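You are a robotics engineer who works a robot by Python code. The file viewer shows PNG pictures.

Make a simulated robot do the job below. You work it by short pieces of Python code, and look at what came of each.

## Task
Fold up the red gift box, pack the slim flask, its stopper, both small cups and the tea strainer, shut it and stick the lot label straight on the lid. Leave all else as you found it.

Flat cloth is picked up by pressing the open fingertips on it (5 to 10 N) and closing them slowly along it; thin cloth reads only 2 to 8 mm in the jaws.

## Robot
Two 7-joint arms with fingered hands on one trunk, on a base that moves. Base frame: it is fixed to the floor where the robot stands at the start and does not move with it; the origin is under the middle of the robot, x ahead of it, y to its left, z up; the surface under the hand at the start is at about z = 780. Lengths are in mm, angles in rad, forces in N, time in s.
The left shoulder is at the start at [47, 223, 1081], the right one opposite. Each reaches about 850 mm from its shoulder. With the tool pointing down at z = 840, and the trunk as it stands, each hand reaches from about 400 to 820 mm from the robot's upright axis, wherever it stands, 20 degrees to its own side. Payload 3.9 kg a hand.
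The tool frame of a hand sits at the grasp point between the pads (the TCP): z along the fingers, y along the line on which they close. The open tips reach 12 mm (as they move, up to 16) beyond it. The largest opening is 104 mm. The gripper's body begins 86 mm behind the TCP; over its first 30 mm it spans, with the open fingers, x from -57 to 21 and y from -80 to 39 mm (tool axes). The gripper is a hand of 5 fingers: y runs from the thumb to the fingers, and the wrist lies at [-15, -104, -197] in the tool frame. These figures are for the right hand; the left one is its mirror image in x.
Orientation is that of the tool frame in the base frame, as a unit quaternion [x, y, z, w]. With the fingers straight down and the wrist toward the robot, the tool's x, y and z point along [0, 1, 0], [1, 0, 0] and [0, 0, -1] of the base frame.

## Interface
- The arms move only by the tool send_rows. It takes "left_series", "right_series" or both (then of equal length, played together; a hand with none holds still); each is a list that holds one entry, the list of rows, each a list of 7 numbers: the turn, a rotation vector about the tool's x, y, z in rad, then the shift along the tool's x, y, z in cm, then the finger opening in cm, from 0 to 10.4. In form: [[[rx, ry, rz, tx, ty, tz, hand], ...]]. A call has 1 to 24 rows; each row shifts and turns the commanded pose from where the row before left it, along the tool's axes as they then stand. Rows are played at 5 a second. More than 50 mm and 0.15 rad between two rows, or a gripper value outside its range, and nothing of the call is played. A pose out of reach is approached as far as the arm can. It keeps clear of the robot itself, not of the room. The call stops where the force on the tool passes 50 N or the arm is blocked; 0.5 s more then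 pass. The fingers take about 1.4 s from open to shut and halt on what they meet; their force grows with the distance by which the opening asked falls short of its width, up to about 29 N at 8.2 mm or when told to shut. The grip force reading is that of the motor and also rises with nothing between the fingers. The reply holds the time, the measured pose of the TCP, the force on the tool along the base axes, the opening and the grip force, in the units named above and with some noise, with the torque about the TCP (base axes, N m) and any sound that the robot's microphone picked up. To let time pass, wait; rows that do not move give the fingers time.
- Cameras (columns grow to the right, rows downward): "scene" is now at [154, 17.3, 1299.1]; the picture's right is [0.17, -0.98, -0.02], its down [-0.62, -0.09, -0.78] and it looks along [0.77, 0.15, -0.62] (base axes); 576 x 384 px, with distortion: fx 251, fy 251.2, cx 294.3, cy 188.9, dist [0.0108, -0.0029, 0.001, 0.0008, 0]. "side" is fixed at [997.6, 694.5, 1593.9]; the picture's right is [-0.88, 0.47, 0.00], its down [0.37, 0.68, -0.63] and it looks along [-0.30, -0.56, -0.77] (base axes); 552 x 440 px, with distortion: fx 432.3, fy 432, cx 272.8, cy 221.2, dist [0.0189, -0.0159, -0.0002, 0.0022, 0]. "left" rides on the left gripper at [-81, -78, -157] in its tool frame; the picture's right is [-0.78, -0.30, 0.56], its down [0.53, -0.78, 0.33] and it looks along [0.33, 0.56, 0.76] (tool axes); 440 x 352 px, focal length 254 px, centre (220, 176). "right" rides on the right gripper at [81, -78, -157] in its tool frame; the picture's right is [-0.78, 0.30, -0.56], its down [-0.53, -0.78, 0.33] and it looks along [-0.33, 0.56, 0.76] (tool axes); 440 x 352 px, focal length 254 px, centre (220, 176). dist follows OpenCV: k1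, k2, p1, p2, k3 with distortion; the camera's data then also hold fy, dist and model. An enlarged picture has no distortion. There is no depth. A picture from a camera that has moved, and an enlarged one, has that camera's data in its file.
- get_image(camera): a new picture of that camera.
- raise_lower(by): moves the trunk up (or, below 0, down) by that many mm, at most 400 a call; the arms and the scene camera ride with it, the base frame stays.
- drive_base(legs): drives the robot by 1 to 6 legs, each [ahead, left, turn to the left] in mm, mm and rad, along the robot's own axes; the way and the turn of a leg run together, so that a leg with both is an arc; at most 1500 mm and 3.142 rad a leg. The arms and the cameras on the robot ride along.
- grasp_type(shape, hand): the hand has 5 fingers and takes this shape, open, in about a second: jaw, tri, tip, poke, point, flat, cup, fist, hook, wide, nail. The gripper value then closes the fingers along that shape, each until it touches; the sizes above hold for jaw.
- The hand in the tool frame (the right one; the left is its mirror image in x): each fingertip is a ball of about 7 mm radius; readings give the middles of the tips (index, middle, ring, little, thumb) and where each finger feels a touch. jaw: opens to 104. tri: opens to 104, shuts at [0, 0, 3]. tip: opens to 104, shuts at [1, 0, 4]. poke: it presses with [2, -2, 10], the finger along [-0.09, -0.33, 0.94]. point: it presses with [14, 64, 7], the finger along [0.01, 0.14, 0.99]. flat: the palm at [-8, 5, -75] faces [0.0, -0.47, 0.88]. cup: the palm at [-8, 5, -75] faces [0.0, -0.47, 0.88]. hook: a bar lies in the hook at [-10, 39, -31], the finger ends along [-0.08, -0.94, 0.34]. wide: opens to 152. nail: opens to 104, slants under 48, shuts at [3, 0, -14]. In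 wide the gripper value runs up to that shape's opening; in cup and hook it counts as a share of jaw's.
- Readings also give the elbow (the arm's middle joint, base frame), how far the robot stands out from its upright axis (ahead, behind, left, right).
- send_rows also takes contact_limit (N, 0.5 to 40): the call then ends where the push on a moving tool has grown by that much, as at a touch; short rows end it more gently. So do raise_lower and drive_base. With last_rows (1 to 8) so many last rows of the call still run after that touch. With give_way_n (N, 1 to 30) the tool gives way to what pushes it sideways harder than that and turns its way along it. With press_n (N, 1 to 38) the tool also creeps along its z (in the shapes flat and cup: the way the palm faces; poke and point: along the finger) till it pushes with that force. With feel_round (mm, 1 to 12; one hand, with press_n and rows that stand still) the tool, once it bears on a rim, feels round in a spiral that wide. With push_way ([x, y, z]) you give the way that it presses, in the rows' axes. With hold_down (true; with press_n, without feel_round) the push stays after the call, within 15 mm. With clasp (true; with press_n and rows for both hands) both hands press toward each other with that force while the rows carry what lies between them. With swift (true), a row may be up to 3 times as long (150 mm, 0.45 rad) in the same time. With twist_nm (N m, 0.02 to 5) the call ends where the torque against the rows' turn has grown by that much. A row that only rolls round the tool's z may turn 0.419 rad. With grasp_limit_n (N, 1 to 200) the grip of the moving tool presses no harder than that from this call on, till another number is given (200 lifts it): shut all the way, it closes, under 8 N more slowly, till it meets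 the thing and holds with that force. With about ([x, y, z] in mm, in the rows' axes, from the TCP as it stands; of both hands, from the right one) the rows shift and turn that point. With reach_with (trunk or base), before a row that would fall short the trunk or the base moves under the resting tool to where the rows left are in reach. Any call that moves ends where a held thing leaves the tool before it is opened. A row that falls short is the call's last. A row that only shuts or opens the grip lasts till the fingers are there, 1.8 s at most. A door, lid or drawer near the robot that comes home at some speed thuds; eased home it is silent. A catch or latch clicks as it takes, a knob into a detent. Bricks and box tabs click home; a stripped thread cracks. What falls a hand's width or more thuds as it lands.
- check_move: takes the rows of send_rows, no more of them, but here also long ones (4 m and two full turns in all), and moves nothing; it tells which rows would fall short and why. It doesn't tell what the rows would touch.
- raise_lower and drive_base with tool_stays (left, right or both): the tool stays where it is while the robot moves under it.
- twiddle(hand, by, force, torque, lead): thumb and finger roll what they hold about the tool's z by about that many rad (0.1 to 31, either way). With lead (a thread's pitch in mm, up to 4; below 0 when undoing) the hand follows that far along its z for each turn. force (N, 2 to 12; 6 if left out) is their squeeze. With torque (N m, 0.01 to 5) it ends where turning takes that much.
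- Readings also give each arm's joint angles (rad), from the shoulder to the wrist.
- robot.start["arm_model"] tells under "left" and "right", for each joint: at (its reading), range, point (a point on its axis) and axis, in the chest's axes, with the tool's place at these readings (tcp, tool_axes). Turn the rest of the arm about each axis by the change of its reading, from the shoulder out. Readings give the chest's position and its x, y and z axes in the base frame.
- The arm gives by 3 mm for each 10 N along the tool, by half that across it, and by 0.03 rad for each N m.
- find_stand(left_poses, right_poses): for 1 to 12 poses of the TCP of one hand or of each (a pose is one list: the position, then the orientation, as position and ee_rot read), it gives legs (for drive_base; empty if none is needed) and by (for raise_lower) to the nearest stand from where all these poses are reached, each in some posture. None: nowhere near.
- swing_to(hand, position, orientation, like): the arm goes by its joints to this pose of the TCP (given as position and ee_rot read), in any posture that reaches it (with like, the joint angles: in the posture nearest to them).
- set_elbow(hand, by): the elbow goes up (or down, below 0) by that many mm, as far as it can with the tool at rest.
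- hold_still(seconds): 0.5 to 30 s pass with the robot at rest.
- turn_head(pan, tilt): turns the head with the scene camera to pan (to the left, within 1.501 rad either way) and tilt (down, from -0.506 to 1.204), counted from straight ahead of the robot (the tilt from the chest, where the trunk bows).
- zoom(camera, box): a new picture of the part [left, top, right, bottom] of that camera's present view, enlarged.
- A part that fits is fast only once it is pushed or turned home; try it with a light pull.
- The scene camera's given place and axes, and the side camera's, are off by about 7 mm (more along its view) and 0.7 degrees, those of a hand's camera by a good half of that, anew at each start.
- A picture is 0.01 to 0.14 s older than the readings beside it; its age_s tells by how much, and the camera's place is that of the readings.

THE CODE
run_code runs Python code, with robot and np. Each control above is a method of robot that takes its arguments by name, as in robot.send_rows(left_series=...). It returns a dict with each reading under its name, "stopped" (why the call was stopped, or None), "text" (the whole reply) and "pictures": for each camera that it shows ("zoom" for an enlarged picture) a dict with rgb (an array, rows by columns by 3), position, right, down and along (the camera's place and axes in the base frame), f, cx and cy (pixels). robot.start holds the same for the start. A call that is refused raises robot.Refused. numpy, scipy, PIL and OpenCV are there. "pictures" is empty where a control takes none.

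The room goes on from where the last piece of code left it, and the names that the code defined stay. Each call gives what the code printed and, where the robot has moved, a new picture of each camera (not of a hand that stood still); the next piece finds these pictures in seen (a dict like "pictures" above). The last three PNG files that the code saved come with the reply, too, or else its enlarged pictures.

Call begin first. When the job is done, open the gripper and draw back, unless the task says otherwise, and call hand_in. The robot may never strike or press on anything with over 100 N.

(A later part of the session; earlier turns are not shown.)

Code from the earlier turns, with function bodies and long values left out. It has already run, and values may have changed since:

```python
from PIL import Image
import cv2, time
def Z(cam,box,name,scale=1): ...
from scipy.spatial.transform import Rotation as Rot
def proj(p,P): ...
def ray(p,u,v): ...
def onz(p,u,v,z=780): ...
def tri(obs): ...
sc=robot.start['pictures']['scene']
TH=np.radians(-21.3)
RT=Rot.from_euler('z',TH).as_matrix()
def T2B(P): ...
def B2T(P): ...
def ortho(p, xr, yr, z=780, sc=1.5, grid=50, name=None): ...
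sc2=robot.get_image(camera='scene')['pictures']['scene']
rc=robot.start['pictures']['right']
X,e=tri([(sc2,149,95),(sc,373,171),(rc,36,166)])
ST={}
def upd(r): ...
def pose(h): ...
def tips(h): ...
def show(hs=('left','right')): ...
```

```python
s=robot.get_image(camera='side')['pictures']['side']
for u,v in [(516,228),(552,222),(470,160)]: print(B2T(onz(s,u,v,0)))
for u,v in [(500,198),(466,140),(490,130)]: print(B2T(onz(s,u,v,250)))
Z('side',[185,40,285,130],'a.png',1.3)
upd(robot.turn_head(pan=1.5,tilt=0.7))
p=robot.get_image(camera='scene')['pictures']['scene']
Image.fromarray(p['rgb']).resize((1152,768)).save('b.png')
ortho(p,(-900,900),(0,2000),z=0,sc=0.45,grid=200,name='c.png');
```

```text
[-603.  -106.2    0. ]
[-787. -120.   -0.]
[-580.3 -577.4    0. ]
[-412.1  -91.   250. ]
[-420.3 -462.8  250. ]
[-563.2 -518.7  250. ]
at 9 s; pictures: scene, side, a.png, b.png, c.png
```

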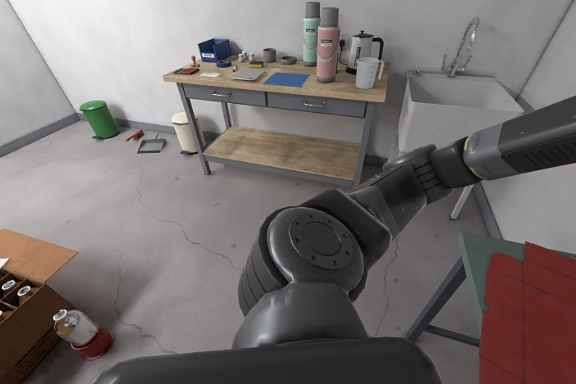

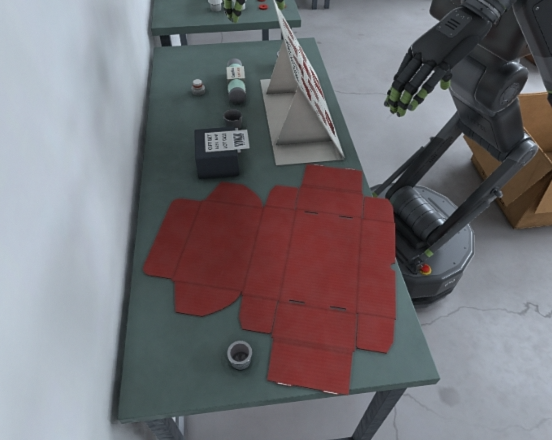

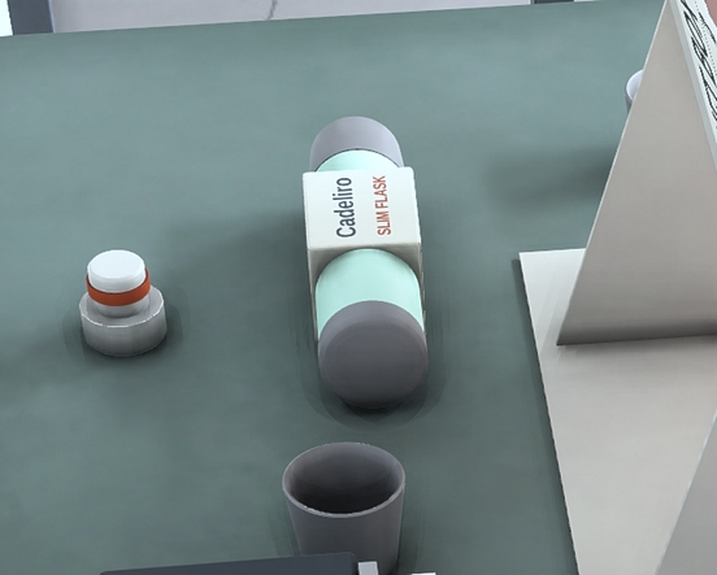

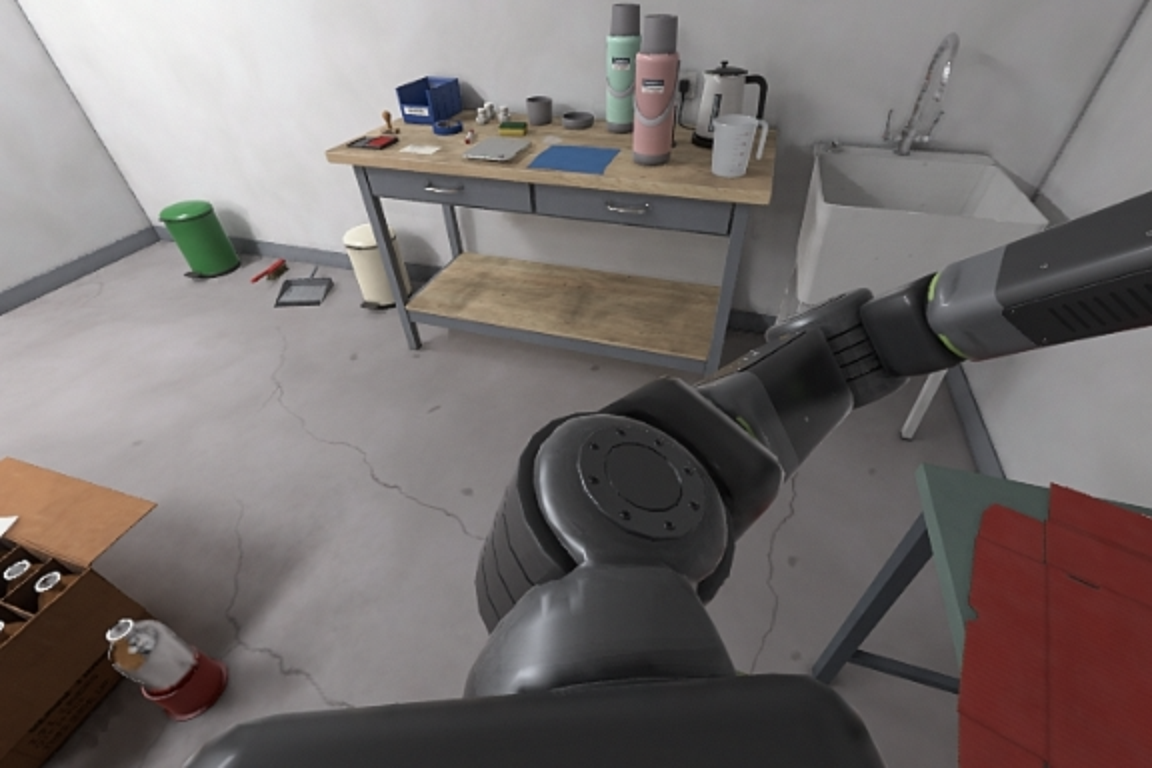

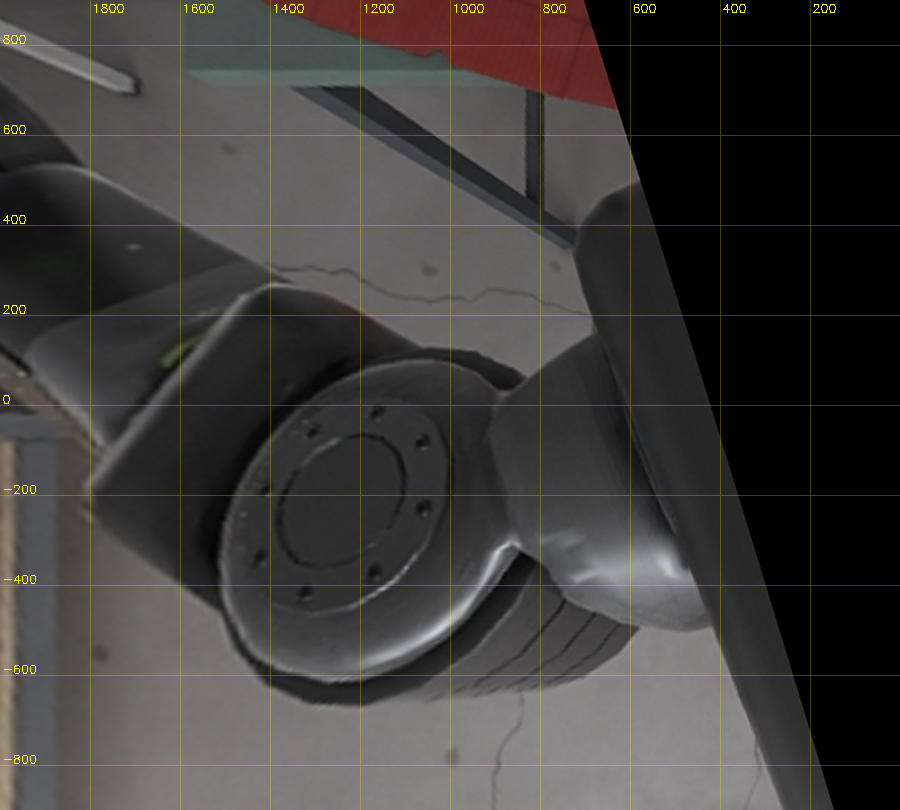

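```python
print('liner base',B2T(onz(p,95,345,0)),'carton corner',B2T(onz(p,76,309,0)), 'flap',B2T(onz(p,78,252,350)))
print(ST['stands out'],ST['robot x, y, heading'])
ortho(p,(-1400,400),(-200,1600),z=0,sc=0.45,grid=200,name='c.png');
```

```text
liner base [-1169.6   231.7     0. ] carton corner [-1436.5   342.1     0. ] flap [-1359.1   506.2   350. ]
[643.0, 347.0, 522.0, 479.0] [2.1, 0.1, -0.004]
at 9 s; pictures: c.png
```

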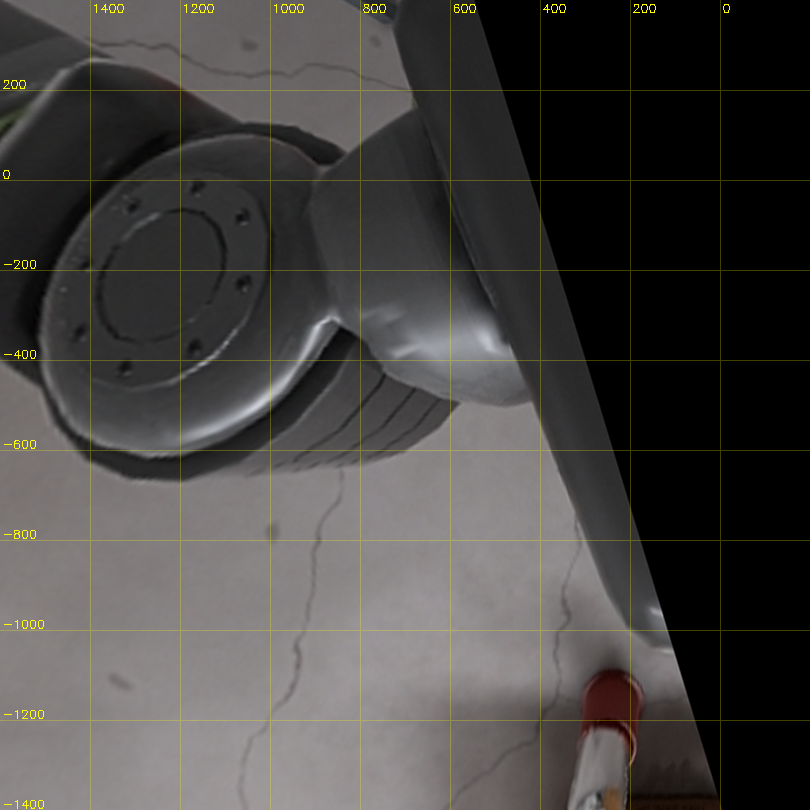

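```python
def base():
    x,y,h=ST['robot x, y, heading']; P=B2T([x,y,0]); return P[0],P[1],h-TH
def drive_to(X,Y,H=0.0,**kw):
    x,y,h=base(); d=np.array([X-x,Y-y]); c,s_=np.cos(h),np.sin(h)
    legs=[]
    if np.linalg.norm(d)>2: legs.append([float(c*d[0]+s_*d[1]),float(-s_*d[0]+c*d[1]),0.0])
    if abs(H-h)>0.01: legs.append([0,0,float(H-h)])
    upd(robot.drive_base(legs=legs,**kw)); print('base',np.round(base(),3),ST['stopped'])
upd(robot.turn_head(pan=0,tilt=0.75))
drive_to(-120,480,0); show()
```

```text
base [-132.1  488.3    0. ] None
L p [ 342.   741.5 1167.3] y [1.0, -0.0, 0.0] z [0.0, 0.0, -1.0] F [-0.7 -0.1 -0.1] gap 104.0 gf 0.1 elb [ 119.  927. 1146.] q [1.22, 0.76, -0.54, 1.96, 0.99, -1.96, 0.71]
R p [ 437.6  323.  1158.4] y [1.0, 0.0, 0.0] z [0.0, -0.0, -1.0] F [0.5 0.9 0.5] gap 103.7 gf 0.0 elb [ 160.   83. 1244.] q [1.67, 0.64, -1.24, 1.6, -2.02, 1.55, -2.26]
at 16 s; pictures: scene, right, left, side
```

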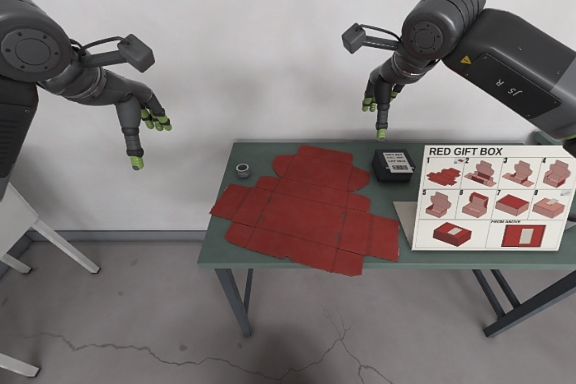

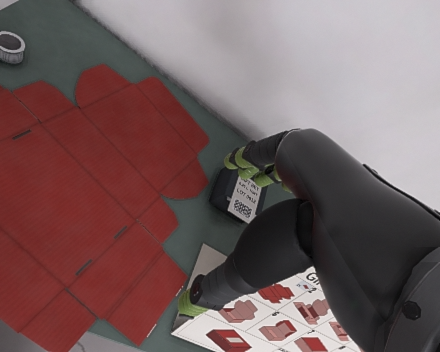

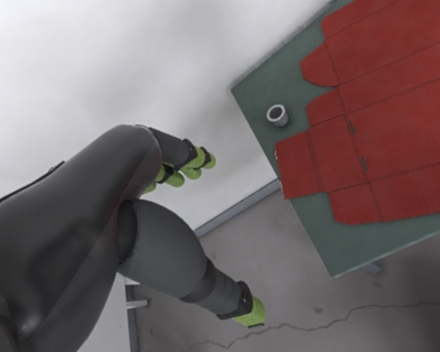

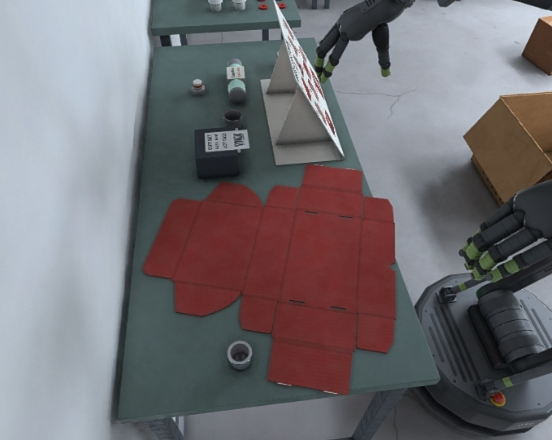

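```python
from scipy.spatial.transform import Slerp
R0=np.array([[0,1,0],[1,0,0],[0,0,-1.]]).T
def RD(yaw=0,pitch=0,roll=0):
    # degrees; pitch>0: fingers swing forward (+y tool dir); roll>0: about forward axis
    return Rot.from_euler('z',yaw,degrees=True).as_matrix()@Rot.from_euler('x',roll,degrees=True).as_matrix()@Rot.from_euler('y',-pitch,degrees=True).as_matrix()@R0
CMD={}; GAP={'left':104.,'right':104.}
def sync(hs=('left','right')):
    for h in hs: CMD[h]=pose(h)
sync()
def interp(a,b,n):
    sl=Slerp([0,1],Rot.from_matrix([a[1],b[1]]))
    return [(a[0]+(b[0]-a[0])*t,sl(t).as_matrix()) for t in np.arange(1,n+1)/n]
def nsteps(a,b,step,rs):
    return max(1,int(np.ceil(max(np.linalg.norm(b[0]-a[0])/step,Rot.from_matrix(a[1].T@b[1]).magnitude()/rs)-1e-6)))
def torows(a,poses,gaps):
    rows=[]
    for (p,R),g in zip(poses,gaps):
        rows.append([*map(float,Rot.from_matrix(a[1].T@R).as_rotvec()),*map(float,a[1].T@(p-a[0])/10),float(g)/10]); a=(p,R)
    return rows
def play(P,G=None,verbose=True,**kw):
    # P: {hand:[poses]}
    n=len(next(iter(P.values()))); G=G or {}
    for h in P:
        g=G.get(h,GAP[h]); G[h]=list(g) if np.ndim(g) else [g]*n
    i=0
    while i<n:
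        j=min(n,i+24)
        args={h+'_series':[torows(CMD[h],P[h][i:j],G[h][i:j])] for h in P}
        r=upd(robot.send_rows(**args,**kw))
        for h in P: CMD[h]=P[h][j-1]; GAP[h]=G[h][j-1]
        if r['stopped'] or 'press_n' in kw or 'give_way_n' in kw:
            sync(list(P))
            if r['stopped']: break
        else:
            for h in P:
                e=np.linalg.norm(pose(h)[0]-CMD[h][0]); ea=Rot.from_matrix(pose(h)[1].T@CMD[h][1]).magnitude()
                if e>8 or ea>0.08: print('!! off',h,round(e,1),round(ea,3)); sync([h]); j=n+1
        i=j
    if verbose: show(list(P))
    return r
def fill(h,w,a):
    p,R=w if isinstance(w,tuple) else (w,None)
    return (a[0] if p is None else np.array(p,float), a[1] if R is None else R)
def go(L=None,R=None,gl=None,gr=None,step=30,rs=0.12,hold=0,**kw):
    # L,R: list of waypoints (p,R) or one tuple
    W={h:(w if isinstance(w,list) else [w]) for h,w in (('left',L),('right',R)) if w is not None}
    m=max(len(w) for w in W.values()); P={h:[] for h in W}; cur={h:CMD[h] for h in W}
    for k in range(m):
        tg={h:(fill(h,W[h][k],cur[h]) if k<len(W[h]) else cur[h]) for h in W}
        n=max(nsteps(cur[h],tg[h],step,rs) for h in W)
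        for h in W: P[h]+=interp(cur[h],tg[h],n); cur[h]=tg[h]
    for h in W: P[h]+=[cur[h]]*hold
    G={h:g for h,g in (('left',gl),('right',gr)) if g is not None and h in W}
    return play(P,G,**kw)
def chk(h,W,step=60,rs=0.3):
    cur=CMD[h];P=[]
    for w in (W if isinstance(W,list) else [W]):
        t=fill(h,w,cur);P.append(t);cur=t
    r=robot.check_move(**{h+'_series':[torows(CMD[h],P,[GAP[h]]*len(P))]}); print(h,r['text'])
    return r
chk('left',((450,620,1000),RD()));chk('right',((450,380,1000),RD()))
```

```text
left every row is in reach
left fingertips at the last pose, as now bent (base frame): [[696.0, 387.0, 999.0], [703.0, 403.0, 998.0], [710.0, 418.0, 1002.0], [712.0, 433.0, 1021.0], [589.0, 435.0, 1000.0]]
right every row is in reach
right fingertips at the last pose, as now bent (base frame): [[613.0, 174.0, 999.0], [607.0, 158.0, 998.0], [601.0, 142.0, 1002.0], [594.0, 129.0, 1021.0], [501.0, 211.0, 1000.0]]
at 16 s; pictures: scene, side
```

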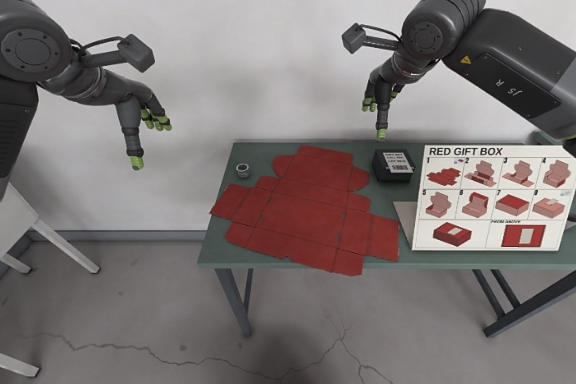

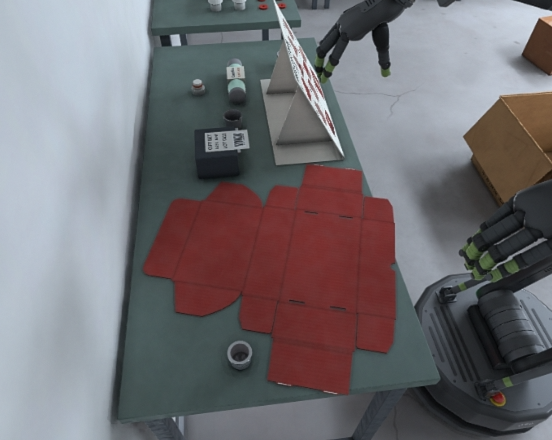

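```python
VIEWS=[]
def grab(cam): return robot.get_image(camera=cam)['pictures'][cam]
def snap(cams=('left','right')):
    for c in cams: VIEWS.append((c,grab(c)))
VIEWS.append(('left',robot.start['pictures']['left']));VIEWS.append(('scene',sc));VIEWS.append(('scene',sc2))
snap(('left','right','scene'))
upd(robot.raise_lower(by=-110)); sync(); snap()
go(L=((400,660,1000),RD()),R=((400,330,1000),RD())); snap()
go(L=((380,680,930),RD(yaw=-25)),R=((380,300,930),RD(yaw=25))); snap()
```

```text
L p [ 396.9  658.8 1001.5] y [1.0, 0.0, 0.0] z [0.0, -0.0, -1.0] F [ 0.4 -0.6  1.1] gap 104.0 gf 0.0 elb [ 168.  908. 1051.] q [1.44, 0.7, -0.93, 1.93, 0.96, -1.76, 0.96]
R p [400.9 331.7 998.3] y [1.0, 0.0, -0.0] z [-0.0, -0.0, -1.0] F [-0.2 -0.5 -0.6] gap 103.7 gf 0.1 elb [ 166.   58. 1109.] q [1.7, 0.74, -1.28, 1.9, -2.04, 1.58, -2.05]
  >> None ["left joints allow a turn about the tool's z of: [3.316, -2.443]", "right joints allow a turn about the tool's z of: [2.618, -0.698]"]
L p [379.5 679.  928. ] y [0.91, -0.42, -0.0] z [0.0, 0.0, -1.0] F [0.3 0.  0. ] gap 104.0 gf 0.2 elb [ 113.  953. 1016.] q [1.22, 0.89, -0.89, 1.98, 1.1, -1.4, 0.49]
R p [381.8 300.7 929.6] y [0.91, 0.42, -0.0] z [-0.0, 0.01, -1.0] F [-1.  -0.6  0.3] gap 103.7 gf 0.1 elb [ 112.    6. 1073.] q [1.51, 0.96, -1.28, 1.97, -1.93, 1.2, -2.56]
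  >> None ["left joints allow a turn about the tool's z of: [3.316, -2.793]", "right joints allow a turn about the tool's z of: [5.934, -0.175]"]
at 21 s; pictures: scene, right, left, side
```

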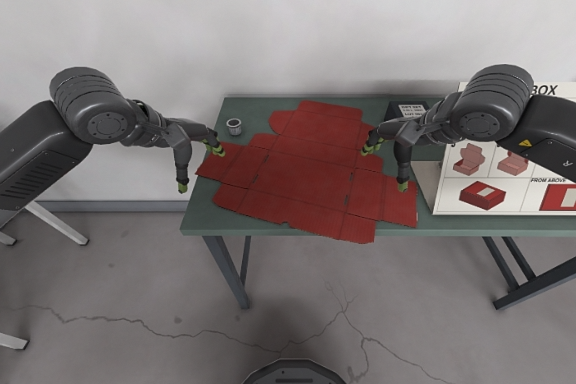

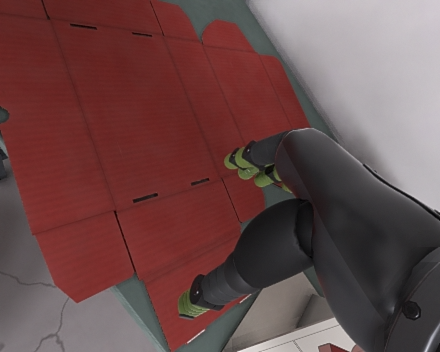

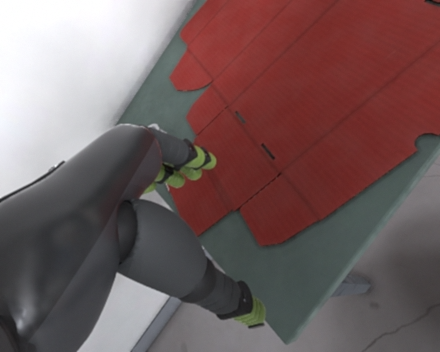

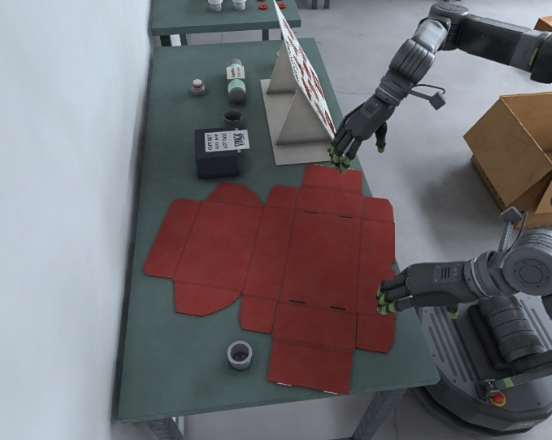

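```python
def show(hs=('left','right')):
    for h in hs:
        p,R=pose(h)
        print(h[0].upper(),'p',p,'y',np.round(R[:,1],2).tolist(),'z',np.round(R[:,2],2).tolist(),'F',B2T(ST[h+'_contact_force']),'gap',ST[h+'_finger_gap'],'gf',ST[h+'_gripper_force'],'elb',B2T(ST[h+'_elbow']).round(),'q',np.round(ST[h+'_joint angles'],2).tolist())
    extra=[l for l in ST['text'].split('\n') if 'joints allow' not in l and not any(l.startswith(k) for k in ['time_s','left_position','left_ee','left_contact_f','left_ft','left_finger_gap','left_gripper','left_shape','left_fingertips','left_joint','left_elbow','right_position','right_ee','right_contact_f','right_ft','right_finger_gap','right_gripper','right_shape','right_fingertips','right_joint','right_elbow','trunk travel','robot x','stands out','chest','head pan'])]
    if extra or ST['stopped']: print('  >>',ST['stopped'],extra)
go(L=((420,600,900),RD(yaw=0)),R=((420,330,900),RD(yaw=0)),hold=2); snap()
go(L=((520,620,960),RD(yaw=20,pitch=-10)),R=((520,350,960),RD(yaw=-10,pitch=-10)),hold=2); snap()
go(L=((380,620,880),RD(yaw=-10,pitch=25)),R=((380,350,880),RD(yaw=10,pitch=25)),hold=2); snap()
go(L=((480,690,920),RD(yaw=-55,pitch=10)),R=((400,300,950),RD(yaw=20,pitch=0)),hold=2); snap(('left','right','scene'))
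go(L=((330,720,1000),RD(yaw=-10)),R=((330,270,1000),RD(yaw=10)),hold=2); snap(('left','right'))
VIEWS.append(('scene',robot.zoom(camera='scene',box=[180,90,430,256])['pictures']['zoom']))
VIEWS.append(('side',robot.zoom(camera='side',box=[130,150,410,420])['pictures']['zoom']))
VIEWS.append(('side',robot.zoom(camera='side',box=[255,190,405,330])['pictures']['zoom']))
```

```text
L p [419.4 597.7 898.2] y [1.0, -0.0, 0.01] z [0.01, 0.0, -1.0] F [-0.1  0.2  0.5] gap 104.0 gf 0.1 elb [182. 865. 992.] q [1.26, 0.54, -1.04, 1.84, 0.7, -1.63, 1.02]
R p [419.7 330.5 899.1] y [1.0, 0.01, -0.01] z [-0.01, 0.01, -1.0] F [ 0.6 -0.2 -0.1] gap 103.7 gf 0.1 elb [ 166.   55. 1060.] q [1.49, 0.75, -1.34, 1.87, -2.24, 1.41, -2.03]
  >> None ['left_mean force: [0.15, 0.09, -0.06]', 'right_mean force: [0.21, 0.05, 0.05]']
L p [520.1 618.3 959.4] y [0.93, 0.34, -0.17] z [-0.16, -0.06, -0.98] F [-1.1  0.   0. ] gap 104.0 gf 0.0 elb [ 226.  785. 1060.] q [1.51, 0.28, -0.99, 1.15, 0.76, -1.73, 0.97]
R p [518.8 351.5 961.2] y [0.97, -0.17, -0.18] z [-0.17, 0.03, -0.98] F [ 0.1  0.4 -0.4] gap 103.7 gf 0.0 elb [ 225.  158. 1106.] q [1.67, 0.39, -1.31, 1.18, -2.05, 1.52, -2.23]
  >> None ['left_mean force: [0.15, -0.33, 0.14]', 'right_mean force: [0.59, -0.16, 0.46]']
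L p [381.7 617.3 880.3] y [0.89, -0.15, 0.43] z [0.42, -0.08, -0.9] F [-0.1 -0.3 -0.6] gap 104.0 gf 0.1 elb [ 99. 941. 964.] q [1.0, 0.84, -1.13, 2.24, 0.2, -1.25, 1.16]
R p [384.8 348.2 881.6] y [0.9, 0.15, 0.4] z [0.4, 0.07, -0.92] F [-0.4 -0.1  0.1] gap 103.7 gf 0.1 elb [ 117.   17. 1046.] q [1.41, 0.92, -1.57, 2.23, -2.86, 1.17, -1.72]
  >> None ['right hand out of reach, approached as far as the arm can: row 7 (row 7: joint 5 at its end (1 is at the shoulder); short by 5.0 mm and 0.017 rad)']
L p [479.7 689.1 918.2] y [0.56, -0.81, 0.17] z [0.11, -0.14, -0.98] F [-0.4 -0.7 -0.5] gap 104.0 gf 0.0 elb [ 141.  939. 1048.] q [1.41, 0.82, -1.17, 1.39, 1.74, -1.0, -0.53]
R p [405.8 298.9 951.9] y [0.94, 0.34, -0.02] z [-0.03, 0.0, -1.0] F [-0.1  0.4 -0.5] gap 103.7 gf 0.1 elb [ 127.   17. 1117.] q [1.74, 0.92, -1.5, 1.87, -1.86, 1.17, -2.47]
  >> None ['left_mean force: [0.09, -0.01, 0.37]', 'right_mean force: [-0.16, -0.14, -0.15]']
L p [328.4 721.4 999.2] y [0.98, -0.18, 0.01] z [0.01, 0.0, -1.0] F [ 0.2 -1.5  0.1] gap 104.0 gf 0.0 elb [  68.  998. 1110.] q [1.66, 1.12, -1.21, 2.17, 1.26, -1.43, 0.86]
R p [ 336.   269.4 1001.3] y [0.99, 0.17, -0.02] z [-0.02, 0.0, -1.0] F [-0.4 -1.5 -0.1] gap 103.7 gf 0.0 elb [  81.  -16. 1137.] q [1.86, 1.08, -1.44, 2.12, -1.82, 1.38, -2.24]
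  >> None ['left_mean force: [-0.21, 0.35, -0.28]', 'right_mean force: [-0.25, 0.17, 0.23]']
at 30 s; pictures: scene, right, left, side, 065_zoom.png, 066_zoom.png, 067_zoom.png
```

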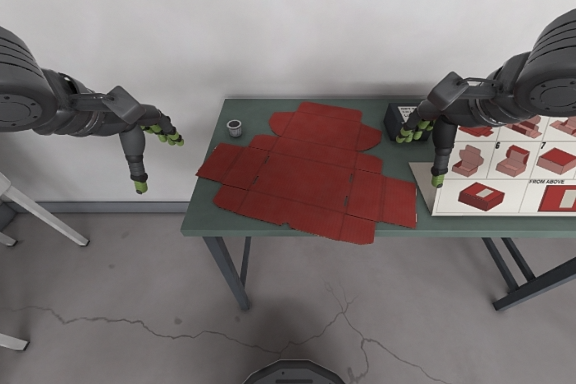

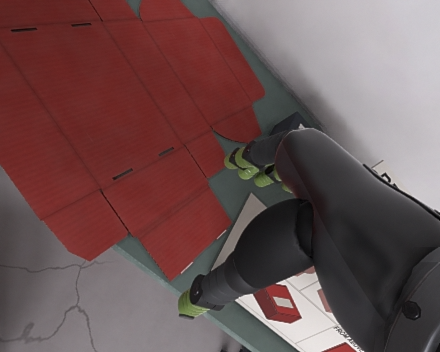

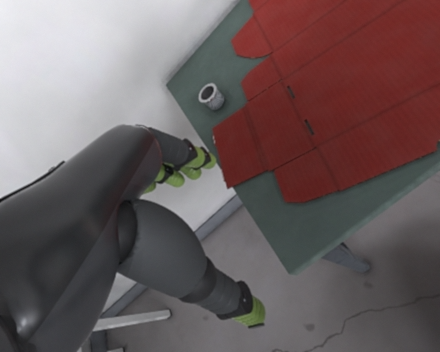

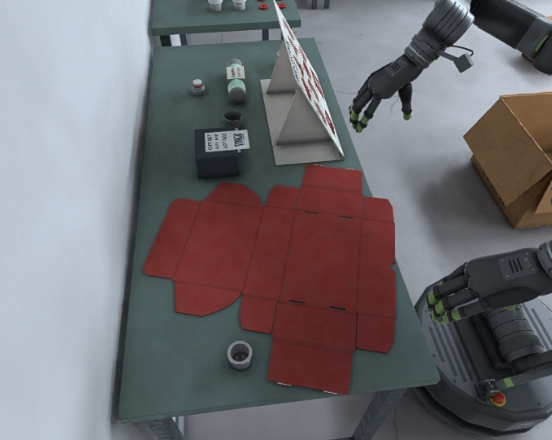

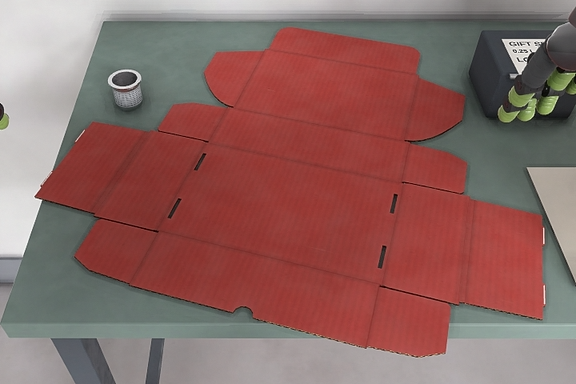

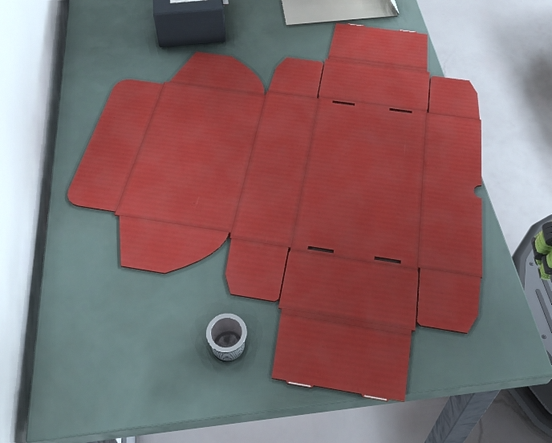

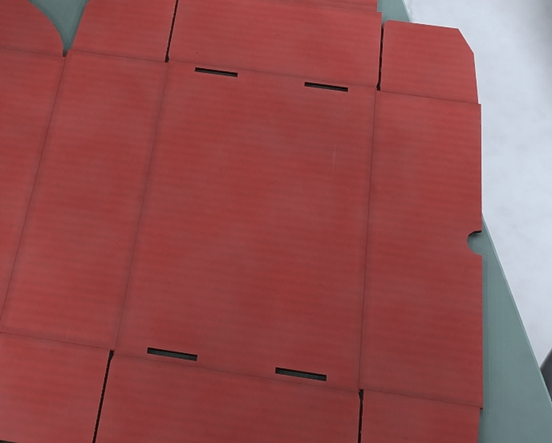

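```python
ZB=783.
ref=[v for c,v in VIEWS if c=='side'][0]
def redch(im):
    im=im.astype('f4'); r=im[...,0]-0.5*(im[...,1]+im[...,2]); return r
def a2T(u,v): return (950-v/1.6,800-u/1.6)
feats=[a2T(*q) for q in [(363,604),(324,734),(747,720),(707,851),(115,476),(47,704),(156,851),(263,500),(375,199),(498,186),(866,297),(961,379),(913,604),(1021,750),(953,977),(460,965),(415,420),(805,537),(545,88),(878,182),(892,697)]]
def patch(p,X,Y,r,sc=2): return redch(ortho(p,(X-r,X+r),(Y-r,Y+r),z=ZB,sc=sc,grid=0))
OBS=[]
for vi,(c,p) in enumerate(VIEWS):
    for fi,(X,Y) in enumerate(feats):
        uv,z=proj(p,T2B([X,Y,ZB])); H,W=p['rgb'].shape[:2]
        if z<0 or not(12<uv[0]<W-12 and 12<uv[1]<H-12): continue
        t=patch(ref,X,Y,22); im=patch(p,X,Y,42)
        m=cv2.matchTemplate(cv2.GaussianBlur(im,(0,0),1.5),cv2.GaussianBlur(t,(0,0),2),cv2.TM_CCOEFF_NORMED)
        _,mx,_,(j,i)=cv2.minMaxLoc(m)
        if mx<(0.8 if fi<4 else 0.95) or min(i,j)==0 or max(i,j)>=m.shape[0]-1: continue
        di=0.5*(m[i-1,j]-m[i+1,j])/(m[i-1,j]-2*m[i,j]+m[i+1,j]); dj=0.5*(m[i,j-1]-m[i,j+1])/(m[i,j-1]-2*m[i,j]+m[i,j+1])
        Xo=X-((i+di)-40)/2; Yo=Y-((j+dj)-40)/2
        OBS.append((vi,fi,*proj(p,T2B([Xo,Yo,ZB]))[0]))
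print(len(OBS),[(c,sum(o[0]==i for o in OBS)) for i,(c,_) in enumerate(VIEWS)])
from scipy.optimize import least_squares
CAMS=['left','right','scene','side']
def corr(p,x):
    q=dict(p); M=np.stack([p['right'],p['down'],p['along']],1)
    U,_,Vt=np.linalg.svd(M); M=U@Vt
    q['position']=p['position']+M@x[:3]; M2=M@Rot.from_rotvec(x[3:6]/1000).as_matrix()
    q['right'],q['down'],q['along']=M2.T; return q
def res(x):
    pts=np.c_[x[24:24+2*len(feats)].reshape(-1,2),np.full(len(feats),x[-1])]
    cv={i:corr(p,x[CAMS.index(c)*6:][:6]) for i,(c,p) in enumerate(VIEWS)}
    out=[]
    for vi,fi,u,v in OBS:
        uv,z=proj(cv[vi],T2B(pts[fi])); out+=list((uv-[u,v])*z/cv[vi]['f'])
    pr=np.array([4,4,4,7,7,7]*2+[7,7,7,12,12,12]*2)
    return np.r_[out,x[:24]/pr,(x[24:-1]-np.ravel(feats))/100]
x0=np.r_[np.zeros(24),np.ravel(feats),ZB]
sol=least_squares(res,x0,loss='soft_l1',f_scale=1.0)
print(sol.x[:24].reshape(4,6),sol.x[-1]); rr=res(sol.x)[:2*len(OBS)].reshape(-1,2); print('rms',np.sqrt((rr**2).mean()),np.median(np.abs(rr)))
for i,(c,_) in enumerate(VIEWS):
    m=[k for k,o in enumerate(OBS) if o[0]==i]
    if m: print(i,c,len(m),rr[m].mean(0),rr[m].std(0))
print(sol.x[24:-1].reshape(-1,2))
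```

```text
308 [('left', 15), ('scene', 18), ('scene', 11), ('left', 10), ('right', 14), ('scene', 19), ('left', 8), ('right', 11), ('left', 9), ('right', 15), ('left', 10), ('right', 9), ('left', 6), ('right', 7), ('left', 5), ('right', 7), ('left', 10), ('right', 12), ('left', 11), ('right', 11), ('scene', 18), ('left', 9), ('right', 15), ('scene', 21), ('side', 21), ('side', 6)]
[[ -0.   -1.6   2.   -2.7  -1.8   4.5]
 [  0.3  -3.1  -7.4 -11.9   3.1  -7.4]
 [  0.8  -2.2   3.5  -9.1   2.7   0.2]
 [  1.5  -4.   -9.2   3.3   4.3  -1. ]] 784.8661841343262
rms 1.9369432870179715 0.32902536048513714
0 left 15 [-0.7  0.3] [0.4 0.5]
1 scene 18 [0.5 0.1] [0.9 0.8]
2 scene 11 [2.1 0.3] [6.  0.9]
3 left 10 [0. 0.] [0.3 0.3]
4 right 14 [-0.1  0.5] [0.5 0.4]
5 scene 19 [0.1 0.1] [0.3 0.3]
6 left 8 [ 0.8 -0.2] [0.3 0.2]
7 right 11 [ 0.1 -0.2] [0.3 0.7]
8 left 9 [-0.  -0.2] [0.2 0.2]
9 right 15 [1.5 2.5] [3.5 5.8]
10 left 10 [-0.7  0.2] [2.6 1.8]
11 right 9 [ 0.3 -0.2] [0.3 0.6]
12 left 6 [0.5 0.6] [0.5 0.9]
13 right 7 [0.8 0.9] [2.4 5.7]
14 left 5 [ 0.1 -0.7] [0.2 0.2]
15 right 7 [-0.9 -0.6] [0.2 0.5]
16 left 10 [-0.2  0.4] [0.7 0.5]
17 right 12 [0.4 1.3] [3.2 4.6]
18 left 11 [-0.3 -0.3] [0.4 0.4]
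19 right 11 [0.1 0.2] [1.  2.9]
20 scene 18 [0.1 0.4] [0.3 0.2]
21 left 9 [0.6 0.1] [0.3 0.4]
22 right 15 [0.1 0. ] [0.6 0.4]
23 scene 21 [-0.5 -0.4] [0.2 0.2]
24 side 21 [0.  0.1] [0.3 0.2]
25 side 6 [-0.1 -0.3] [0.2 0.2]
[[565.6 569.2]
 [483.4 593.7]
 [491.6 325.7]
 [408.3 350.9]
 [647.4 726. ]
 [502.9 768.6]
 [409.6 700.1]
 [631.3 632.3]
 [821.7 561.3]
 [829.1 483.4]
 [759.3 250.1]
 [707.7 190.4]
 [565.  220.3]
 [472.6 152.4]
 [327.8 194.2]
 [336.9 507.4]
 [681.6 535.8]
 [607.2 288.6]
 [891.4 453.8]
 [832.4 243.2]
 [505.9 233.4]]
at 30 s; pictures: none, as the robot has not moved
```

```python
OBS=[o for o,e in zip(OBS,rr) if np.linalg.norm(e)<2.2]
sol=least_squares(res,sol.x,loss='soft_l1',f_scale=1.0)
CAL={c:sol.x[i*6:i*6+6] for i,c in enumerate(CAMS)}; print(CAL,sol.x[-1]); ZB=sol.x[-1]
FP=sol.x[24:-1].reshape(-1,2)
def toT(p):
    q=dict(p)
    for k in('position','right','down','along'): q[k]=B2T(p[k])
    return q
def cam(c): return toT(corr(robot.get_image(camera=c)['pictures'][c],CAL[c]))
def zm(c,box): return toT(corr(robot.zoom(camera=c,box=[int(round(b)) for b in box])['pictures']['zoom'],CAL[c]))
def plane(p,O,ex,ey,xr,yr,sc=2,grid=20):
    # picture right=+ex, up=+ey
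    xs=xr[0]+np.arange(int((xr[1]-xr[0])*sc))/sc; ys=yr[1]-np.arange(int((yr[1]-yr[0])*sc))/sc
    XX,YY=np.meshgrid(xs,ys); P=np.asarray(O)+XX[...,None]*np.asarray(ex)+YY[...,None]*np.asarray(ey)
    uv,zz=proj(p,P); uv[zz<=0]=-10
    im=cv2.remap(p['rgb'],uv[...,0].astype('f4'),uv[...,1].astype('f4'),cv2.INTER_CUBIC)
    if grid:
        ov=im.copy()
        for x in np.arange(np.ceil(xr[0]/grid)*grid,xr[1],grid):
            u=int(round((x-xr[0])*sc)); cv2.line(ov,(u,0),(u,im.shape[0]),(255,255,0),1)
            for o in(im,ov): cv2.putText(o,str(int(x)),(u+2,12),0,0.38,(255,255,0),1)
        for y in np.arange(np.ceil(yr[0]/grid)*grid,yr[1],grid):
            v=int(round((yr[1]-y)*sc)); cv2.line(ov,(0,v),(im.shape[1],v),(255,255,0),1)
            for o in(im,ov): cv2.putText(o,str(int(y)),(2,v-2),0,0.38,(255,255,0),1)
        im=cv2.addWeighted(im,0.8,ov,0.2,0)
    return im
def save(im,n,s=1):
    im=Image.fromarray(im)
    if s!=1: im=im.resize((int(im.width*s),int(im.height*s)),Image.LANCZOS)
    im.save(n)
C=FP[:4].mean(0); d=(FP[2]+FP[3]-FP[0]-FP[1])/2; print(C,np.linalg.norm(d),np.degrees(np.arctan2(d[1],d[0]))+90)
ex=np.r_[d/np.linalg.norm(d),0]; ey=np.cross([0,0,1],ex); O=np.r_[C,ZB]
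p=zm('side',[235,280,405,405]); save(plane(p,O,ex,ey,(-310,-60),(-180,180),sc=3),'a.png')
p=zm('side',[135,215,295,335]); save(plane(p,O,ex,ey,(-220,20),(140,410),sc=3.5),'b.png')
p=zm('side',[330,230,420,300]); save(plane(p,O,ex,ey,(-80,80),(-180,-60),sc=4),'c.png')
```

```text
{'left': array([-0.1, -1.6,  1.9, -2.7, -1.7,  4.7]), 'right': array([  0. ,  -3.3,  -7.4, -12.1,   3.6,  -7.4]), 'scene': array([ 0.2, -2.5,  3.3, -9.4,  3.4,  0.3]), 'side': array([ 1.7, -3.7, -9.4,  3.6,  4.1, -0.6])} 784.9053784795645
[487.2 459.9] 254.29161749393788 -17.05069524637321
at 30 s; pictures: a.png, b.png, c.png
```

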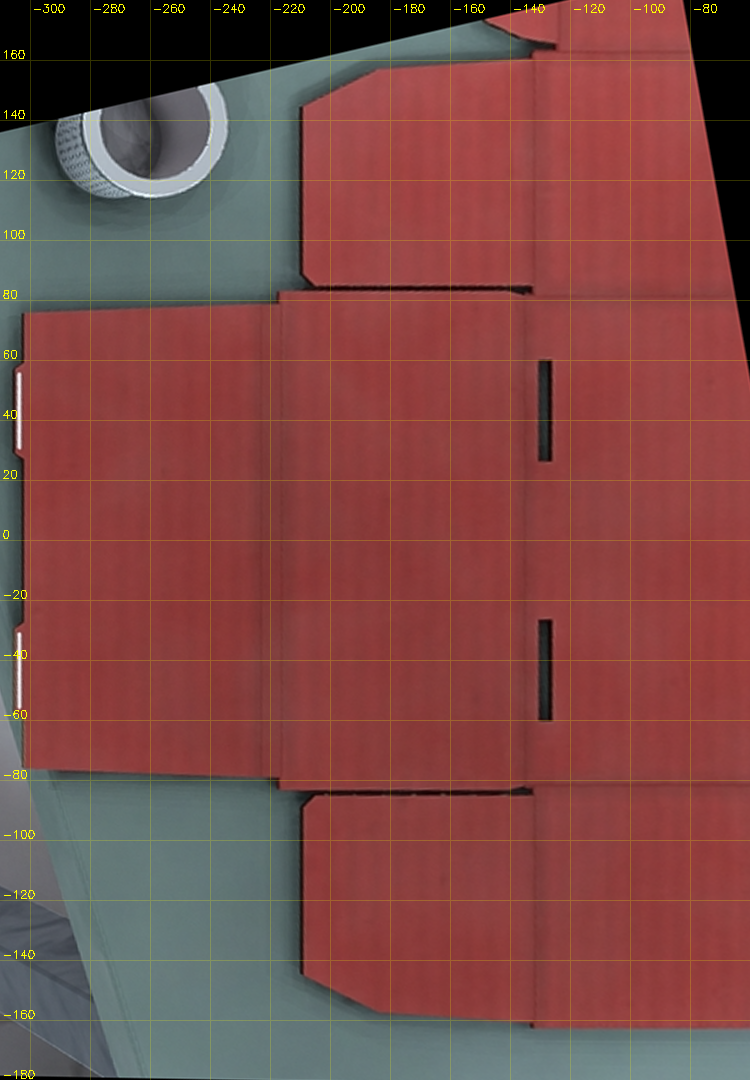

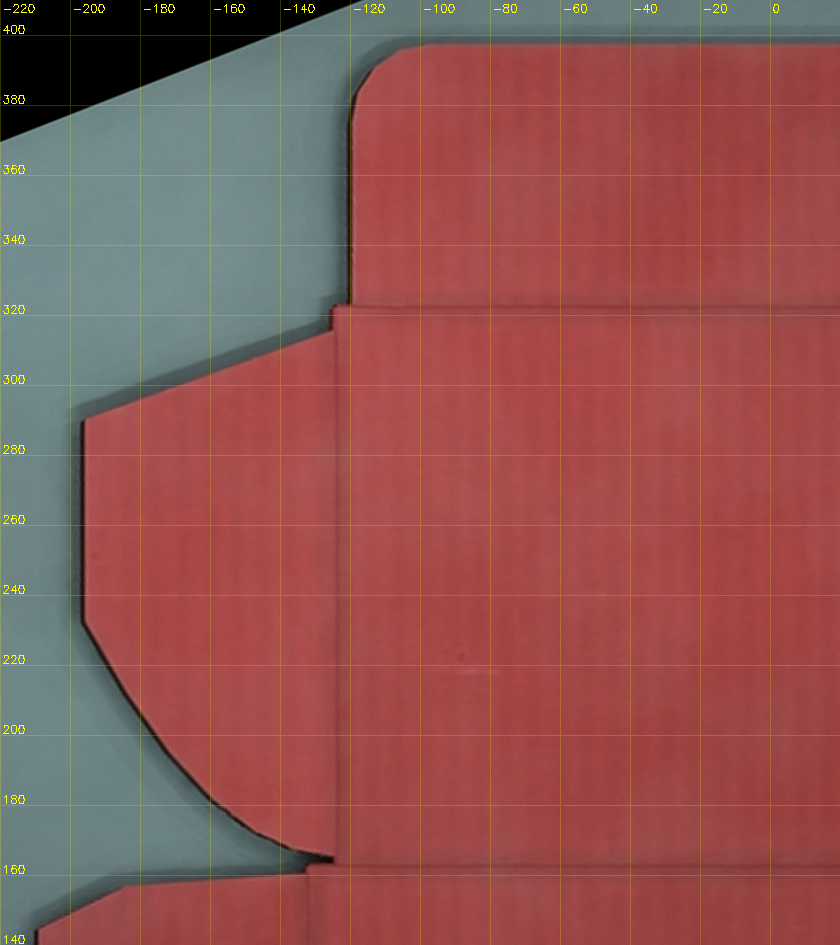

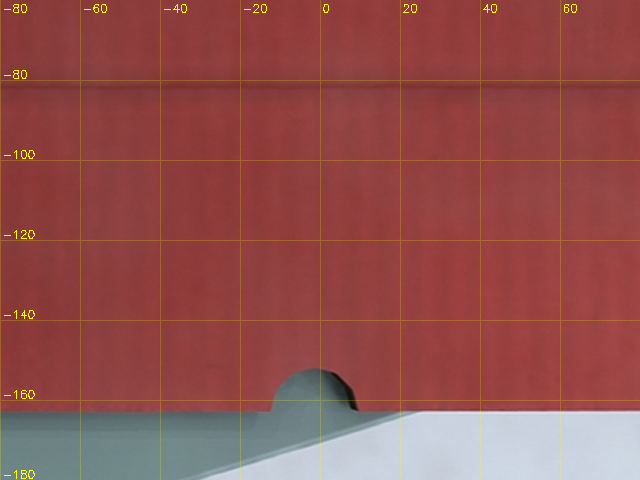

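```python
sync()
go(L=((380,720,950),RD(yaw=0)),R=((380,330,950),RD(yaw=0)),hold=2)
def box_at(p,P,r,asp=1.25):
    uv,z=proj(p,np.asarray(P,float)); h=p['f']*r/z; return [uv[0]-h*asp,uv[1]-h,uv[0]+h*asp,uv[1]+h]
def look(c,P,r):
    p=cam(c); b=box_at(p,P,r,1.25 if c!='scene' else 1.5); H,W=p['rgb'].shape[:2]
    b=[max(0,b[0]),max(0,b[1]),min(W,b[2]),min(H,b[3])]; return zm(c,b)
ims=[]
for shp,g in [('nail',104),('nail',40),('nail',5),('poke',104),('point',104),('tip',20),('flat',104),('hook',104),('jaw',10)]:
    upd(robot.grasp_type(shape=shp,hand='right')); GAP['right']=104
    if g<104: go(R=(None,None),gr=g,hold=6,verbose=False)
    print(shp,g,ST['right_fingertips'],ST['right_finger_gap'])
    q=look('side',pose('right')[0]+[-10,0,40],100); im=cv2.resize(q['rgb'],(440,352)); cv2.putText(im,shp+str(g),(5,20),0,0.7,(255,0,0),2); ims.append(im)
save(np.vstack([np.hstack(ims[i:i+3]) for i in (0,3,6)]),'a.png')
```

```text
L p [380.  719.2 949.1] y [1.0, -0.0, -0.0] z [-0.0, 0.0, -1.0] F [ 0.2  0.1 -0.5] gap 104.0 gf 0.1 elb [ 102.  980. 1093.] q [1.61, 1.01, -1.33, 2.03, 1.08, -1.4, 1.01]
R p [379.9 329.9 949.8] y [1.0, 0.0, -0.01] z [-0.01, -0.0, -1.0] F [-0.2 -0.2  0. ] gap 103.7 gf 0.1 elb [ 148.   39. 1133.] q [1.8, 0.81, -1.56, 2.02, -2.06, 1.4, -1.9]
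  >> None ['left_mean force: [0.28, -0.01, -0.1]', 'right_mean force: [0.27, 0.01, 0.01]']
nail 104 [[1.3, 58.0, 2.9], [-9.4, -2.7, -45.9], [-24.5, -7.3, -51.8], [-37.2, -8.5, -57.6], [0.2, -59.3, 1.9]] 103.3
nail 40 [[2.4, 27.0, -14.0], [-9.1, -3.7, -47.4], [-25.1, -8.1, -55.0], [-36.9, -7.7, -61.5], [0.8, -28.5, -14.5]] 41.0
nail 5 [[3.7, 10.2, -13.8], [-9.1, -3.7, -47.4], [-25.1, -8.1, -55.0], [-37.4, -7.4, -61.3], [2.4, -10.4, -15.2]] 5.8
poke 104 [[0.7, 7.3, 5.2], [-9.1, -3.1, -42.4], [-25.0, -7.5, -51.5], [-37.2, -8.2, -56.7], [10.9, 2.3, -39.4]] 0.0
point 104 [[13.3, 63.6, -0.8], [-9.1, -8.1, -52.1], [-25.0, -10.6, -58.8], [-36.6, -10.3, -61.9], [17.9, 32.0, -26.6]] 0.0
tip 20 [[-0.4, 17.6, 4.1], [-8.9, -3.2, -46.5], [-25.1, -7.4, -55.1], [-35.7, -8.0, -62.2], [0.4, -18.6, 3.1]] 17.9
flat 104 [[11.0, 94.2, -21.9], [-10.6, 98.6, -13.5], [-32.2, 91.0, -18.4], [-55.7, 67.4, -29.6], [46.4, 53.9, -47.0]] 95.9
hook 104 [[8.1, 33.8, -16.9], [-10.2, 39.3, -9.2], [-28.0, 33.9, -13.7], [-47.1, 26.0, -27.2], [49.2, 49.8, -43.2]] 40.3
jaw 10 [[6.6, 11.8, 5.0], [-11.6, 12.8, 3.7], [-27.1, 13.0, 0.3], [-43.1, 15.0, -11.6], [0.8, -13.1, 2.7]] 10.5
at 55 s; pictures: scene, right, left, side, a.png
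```

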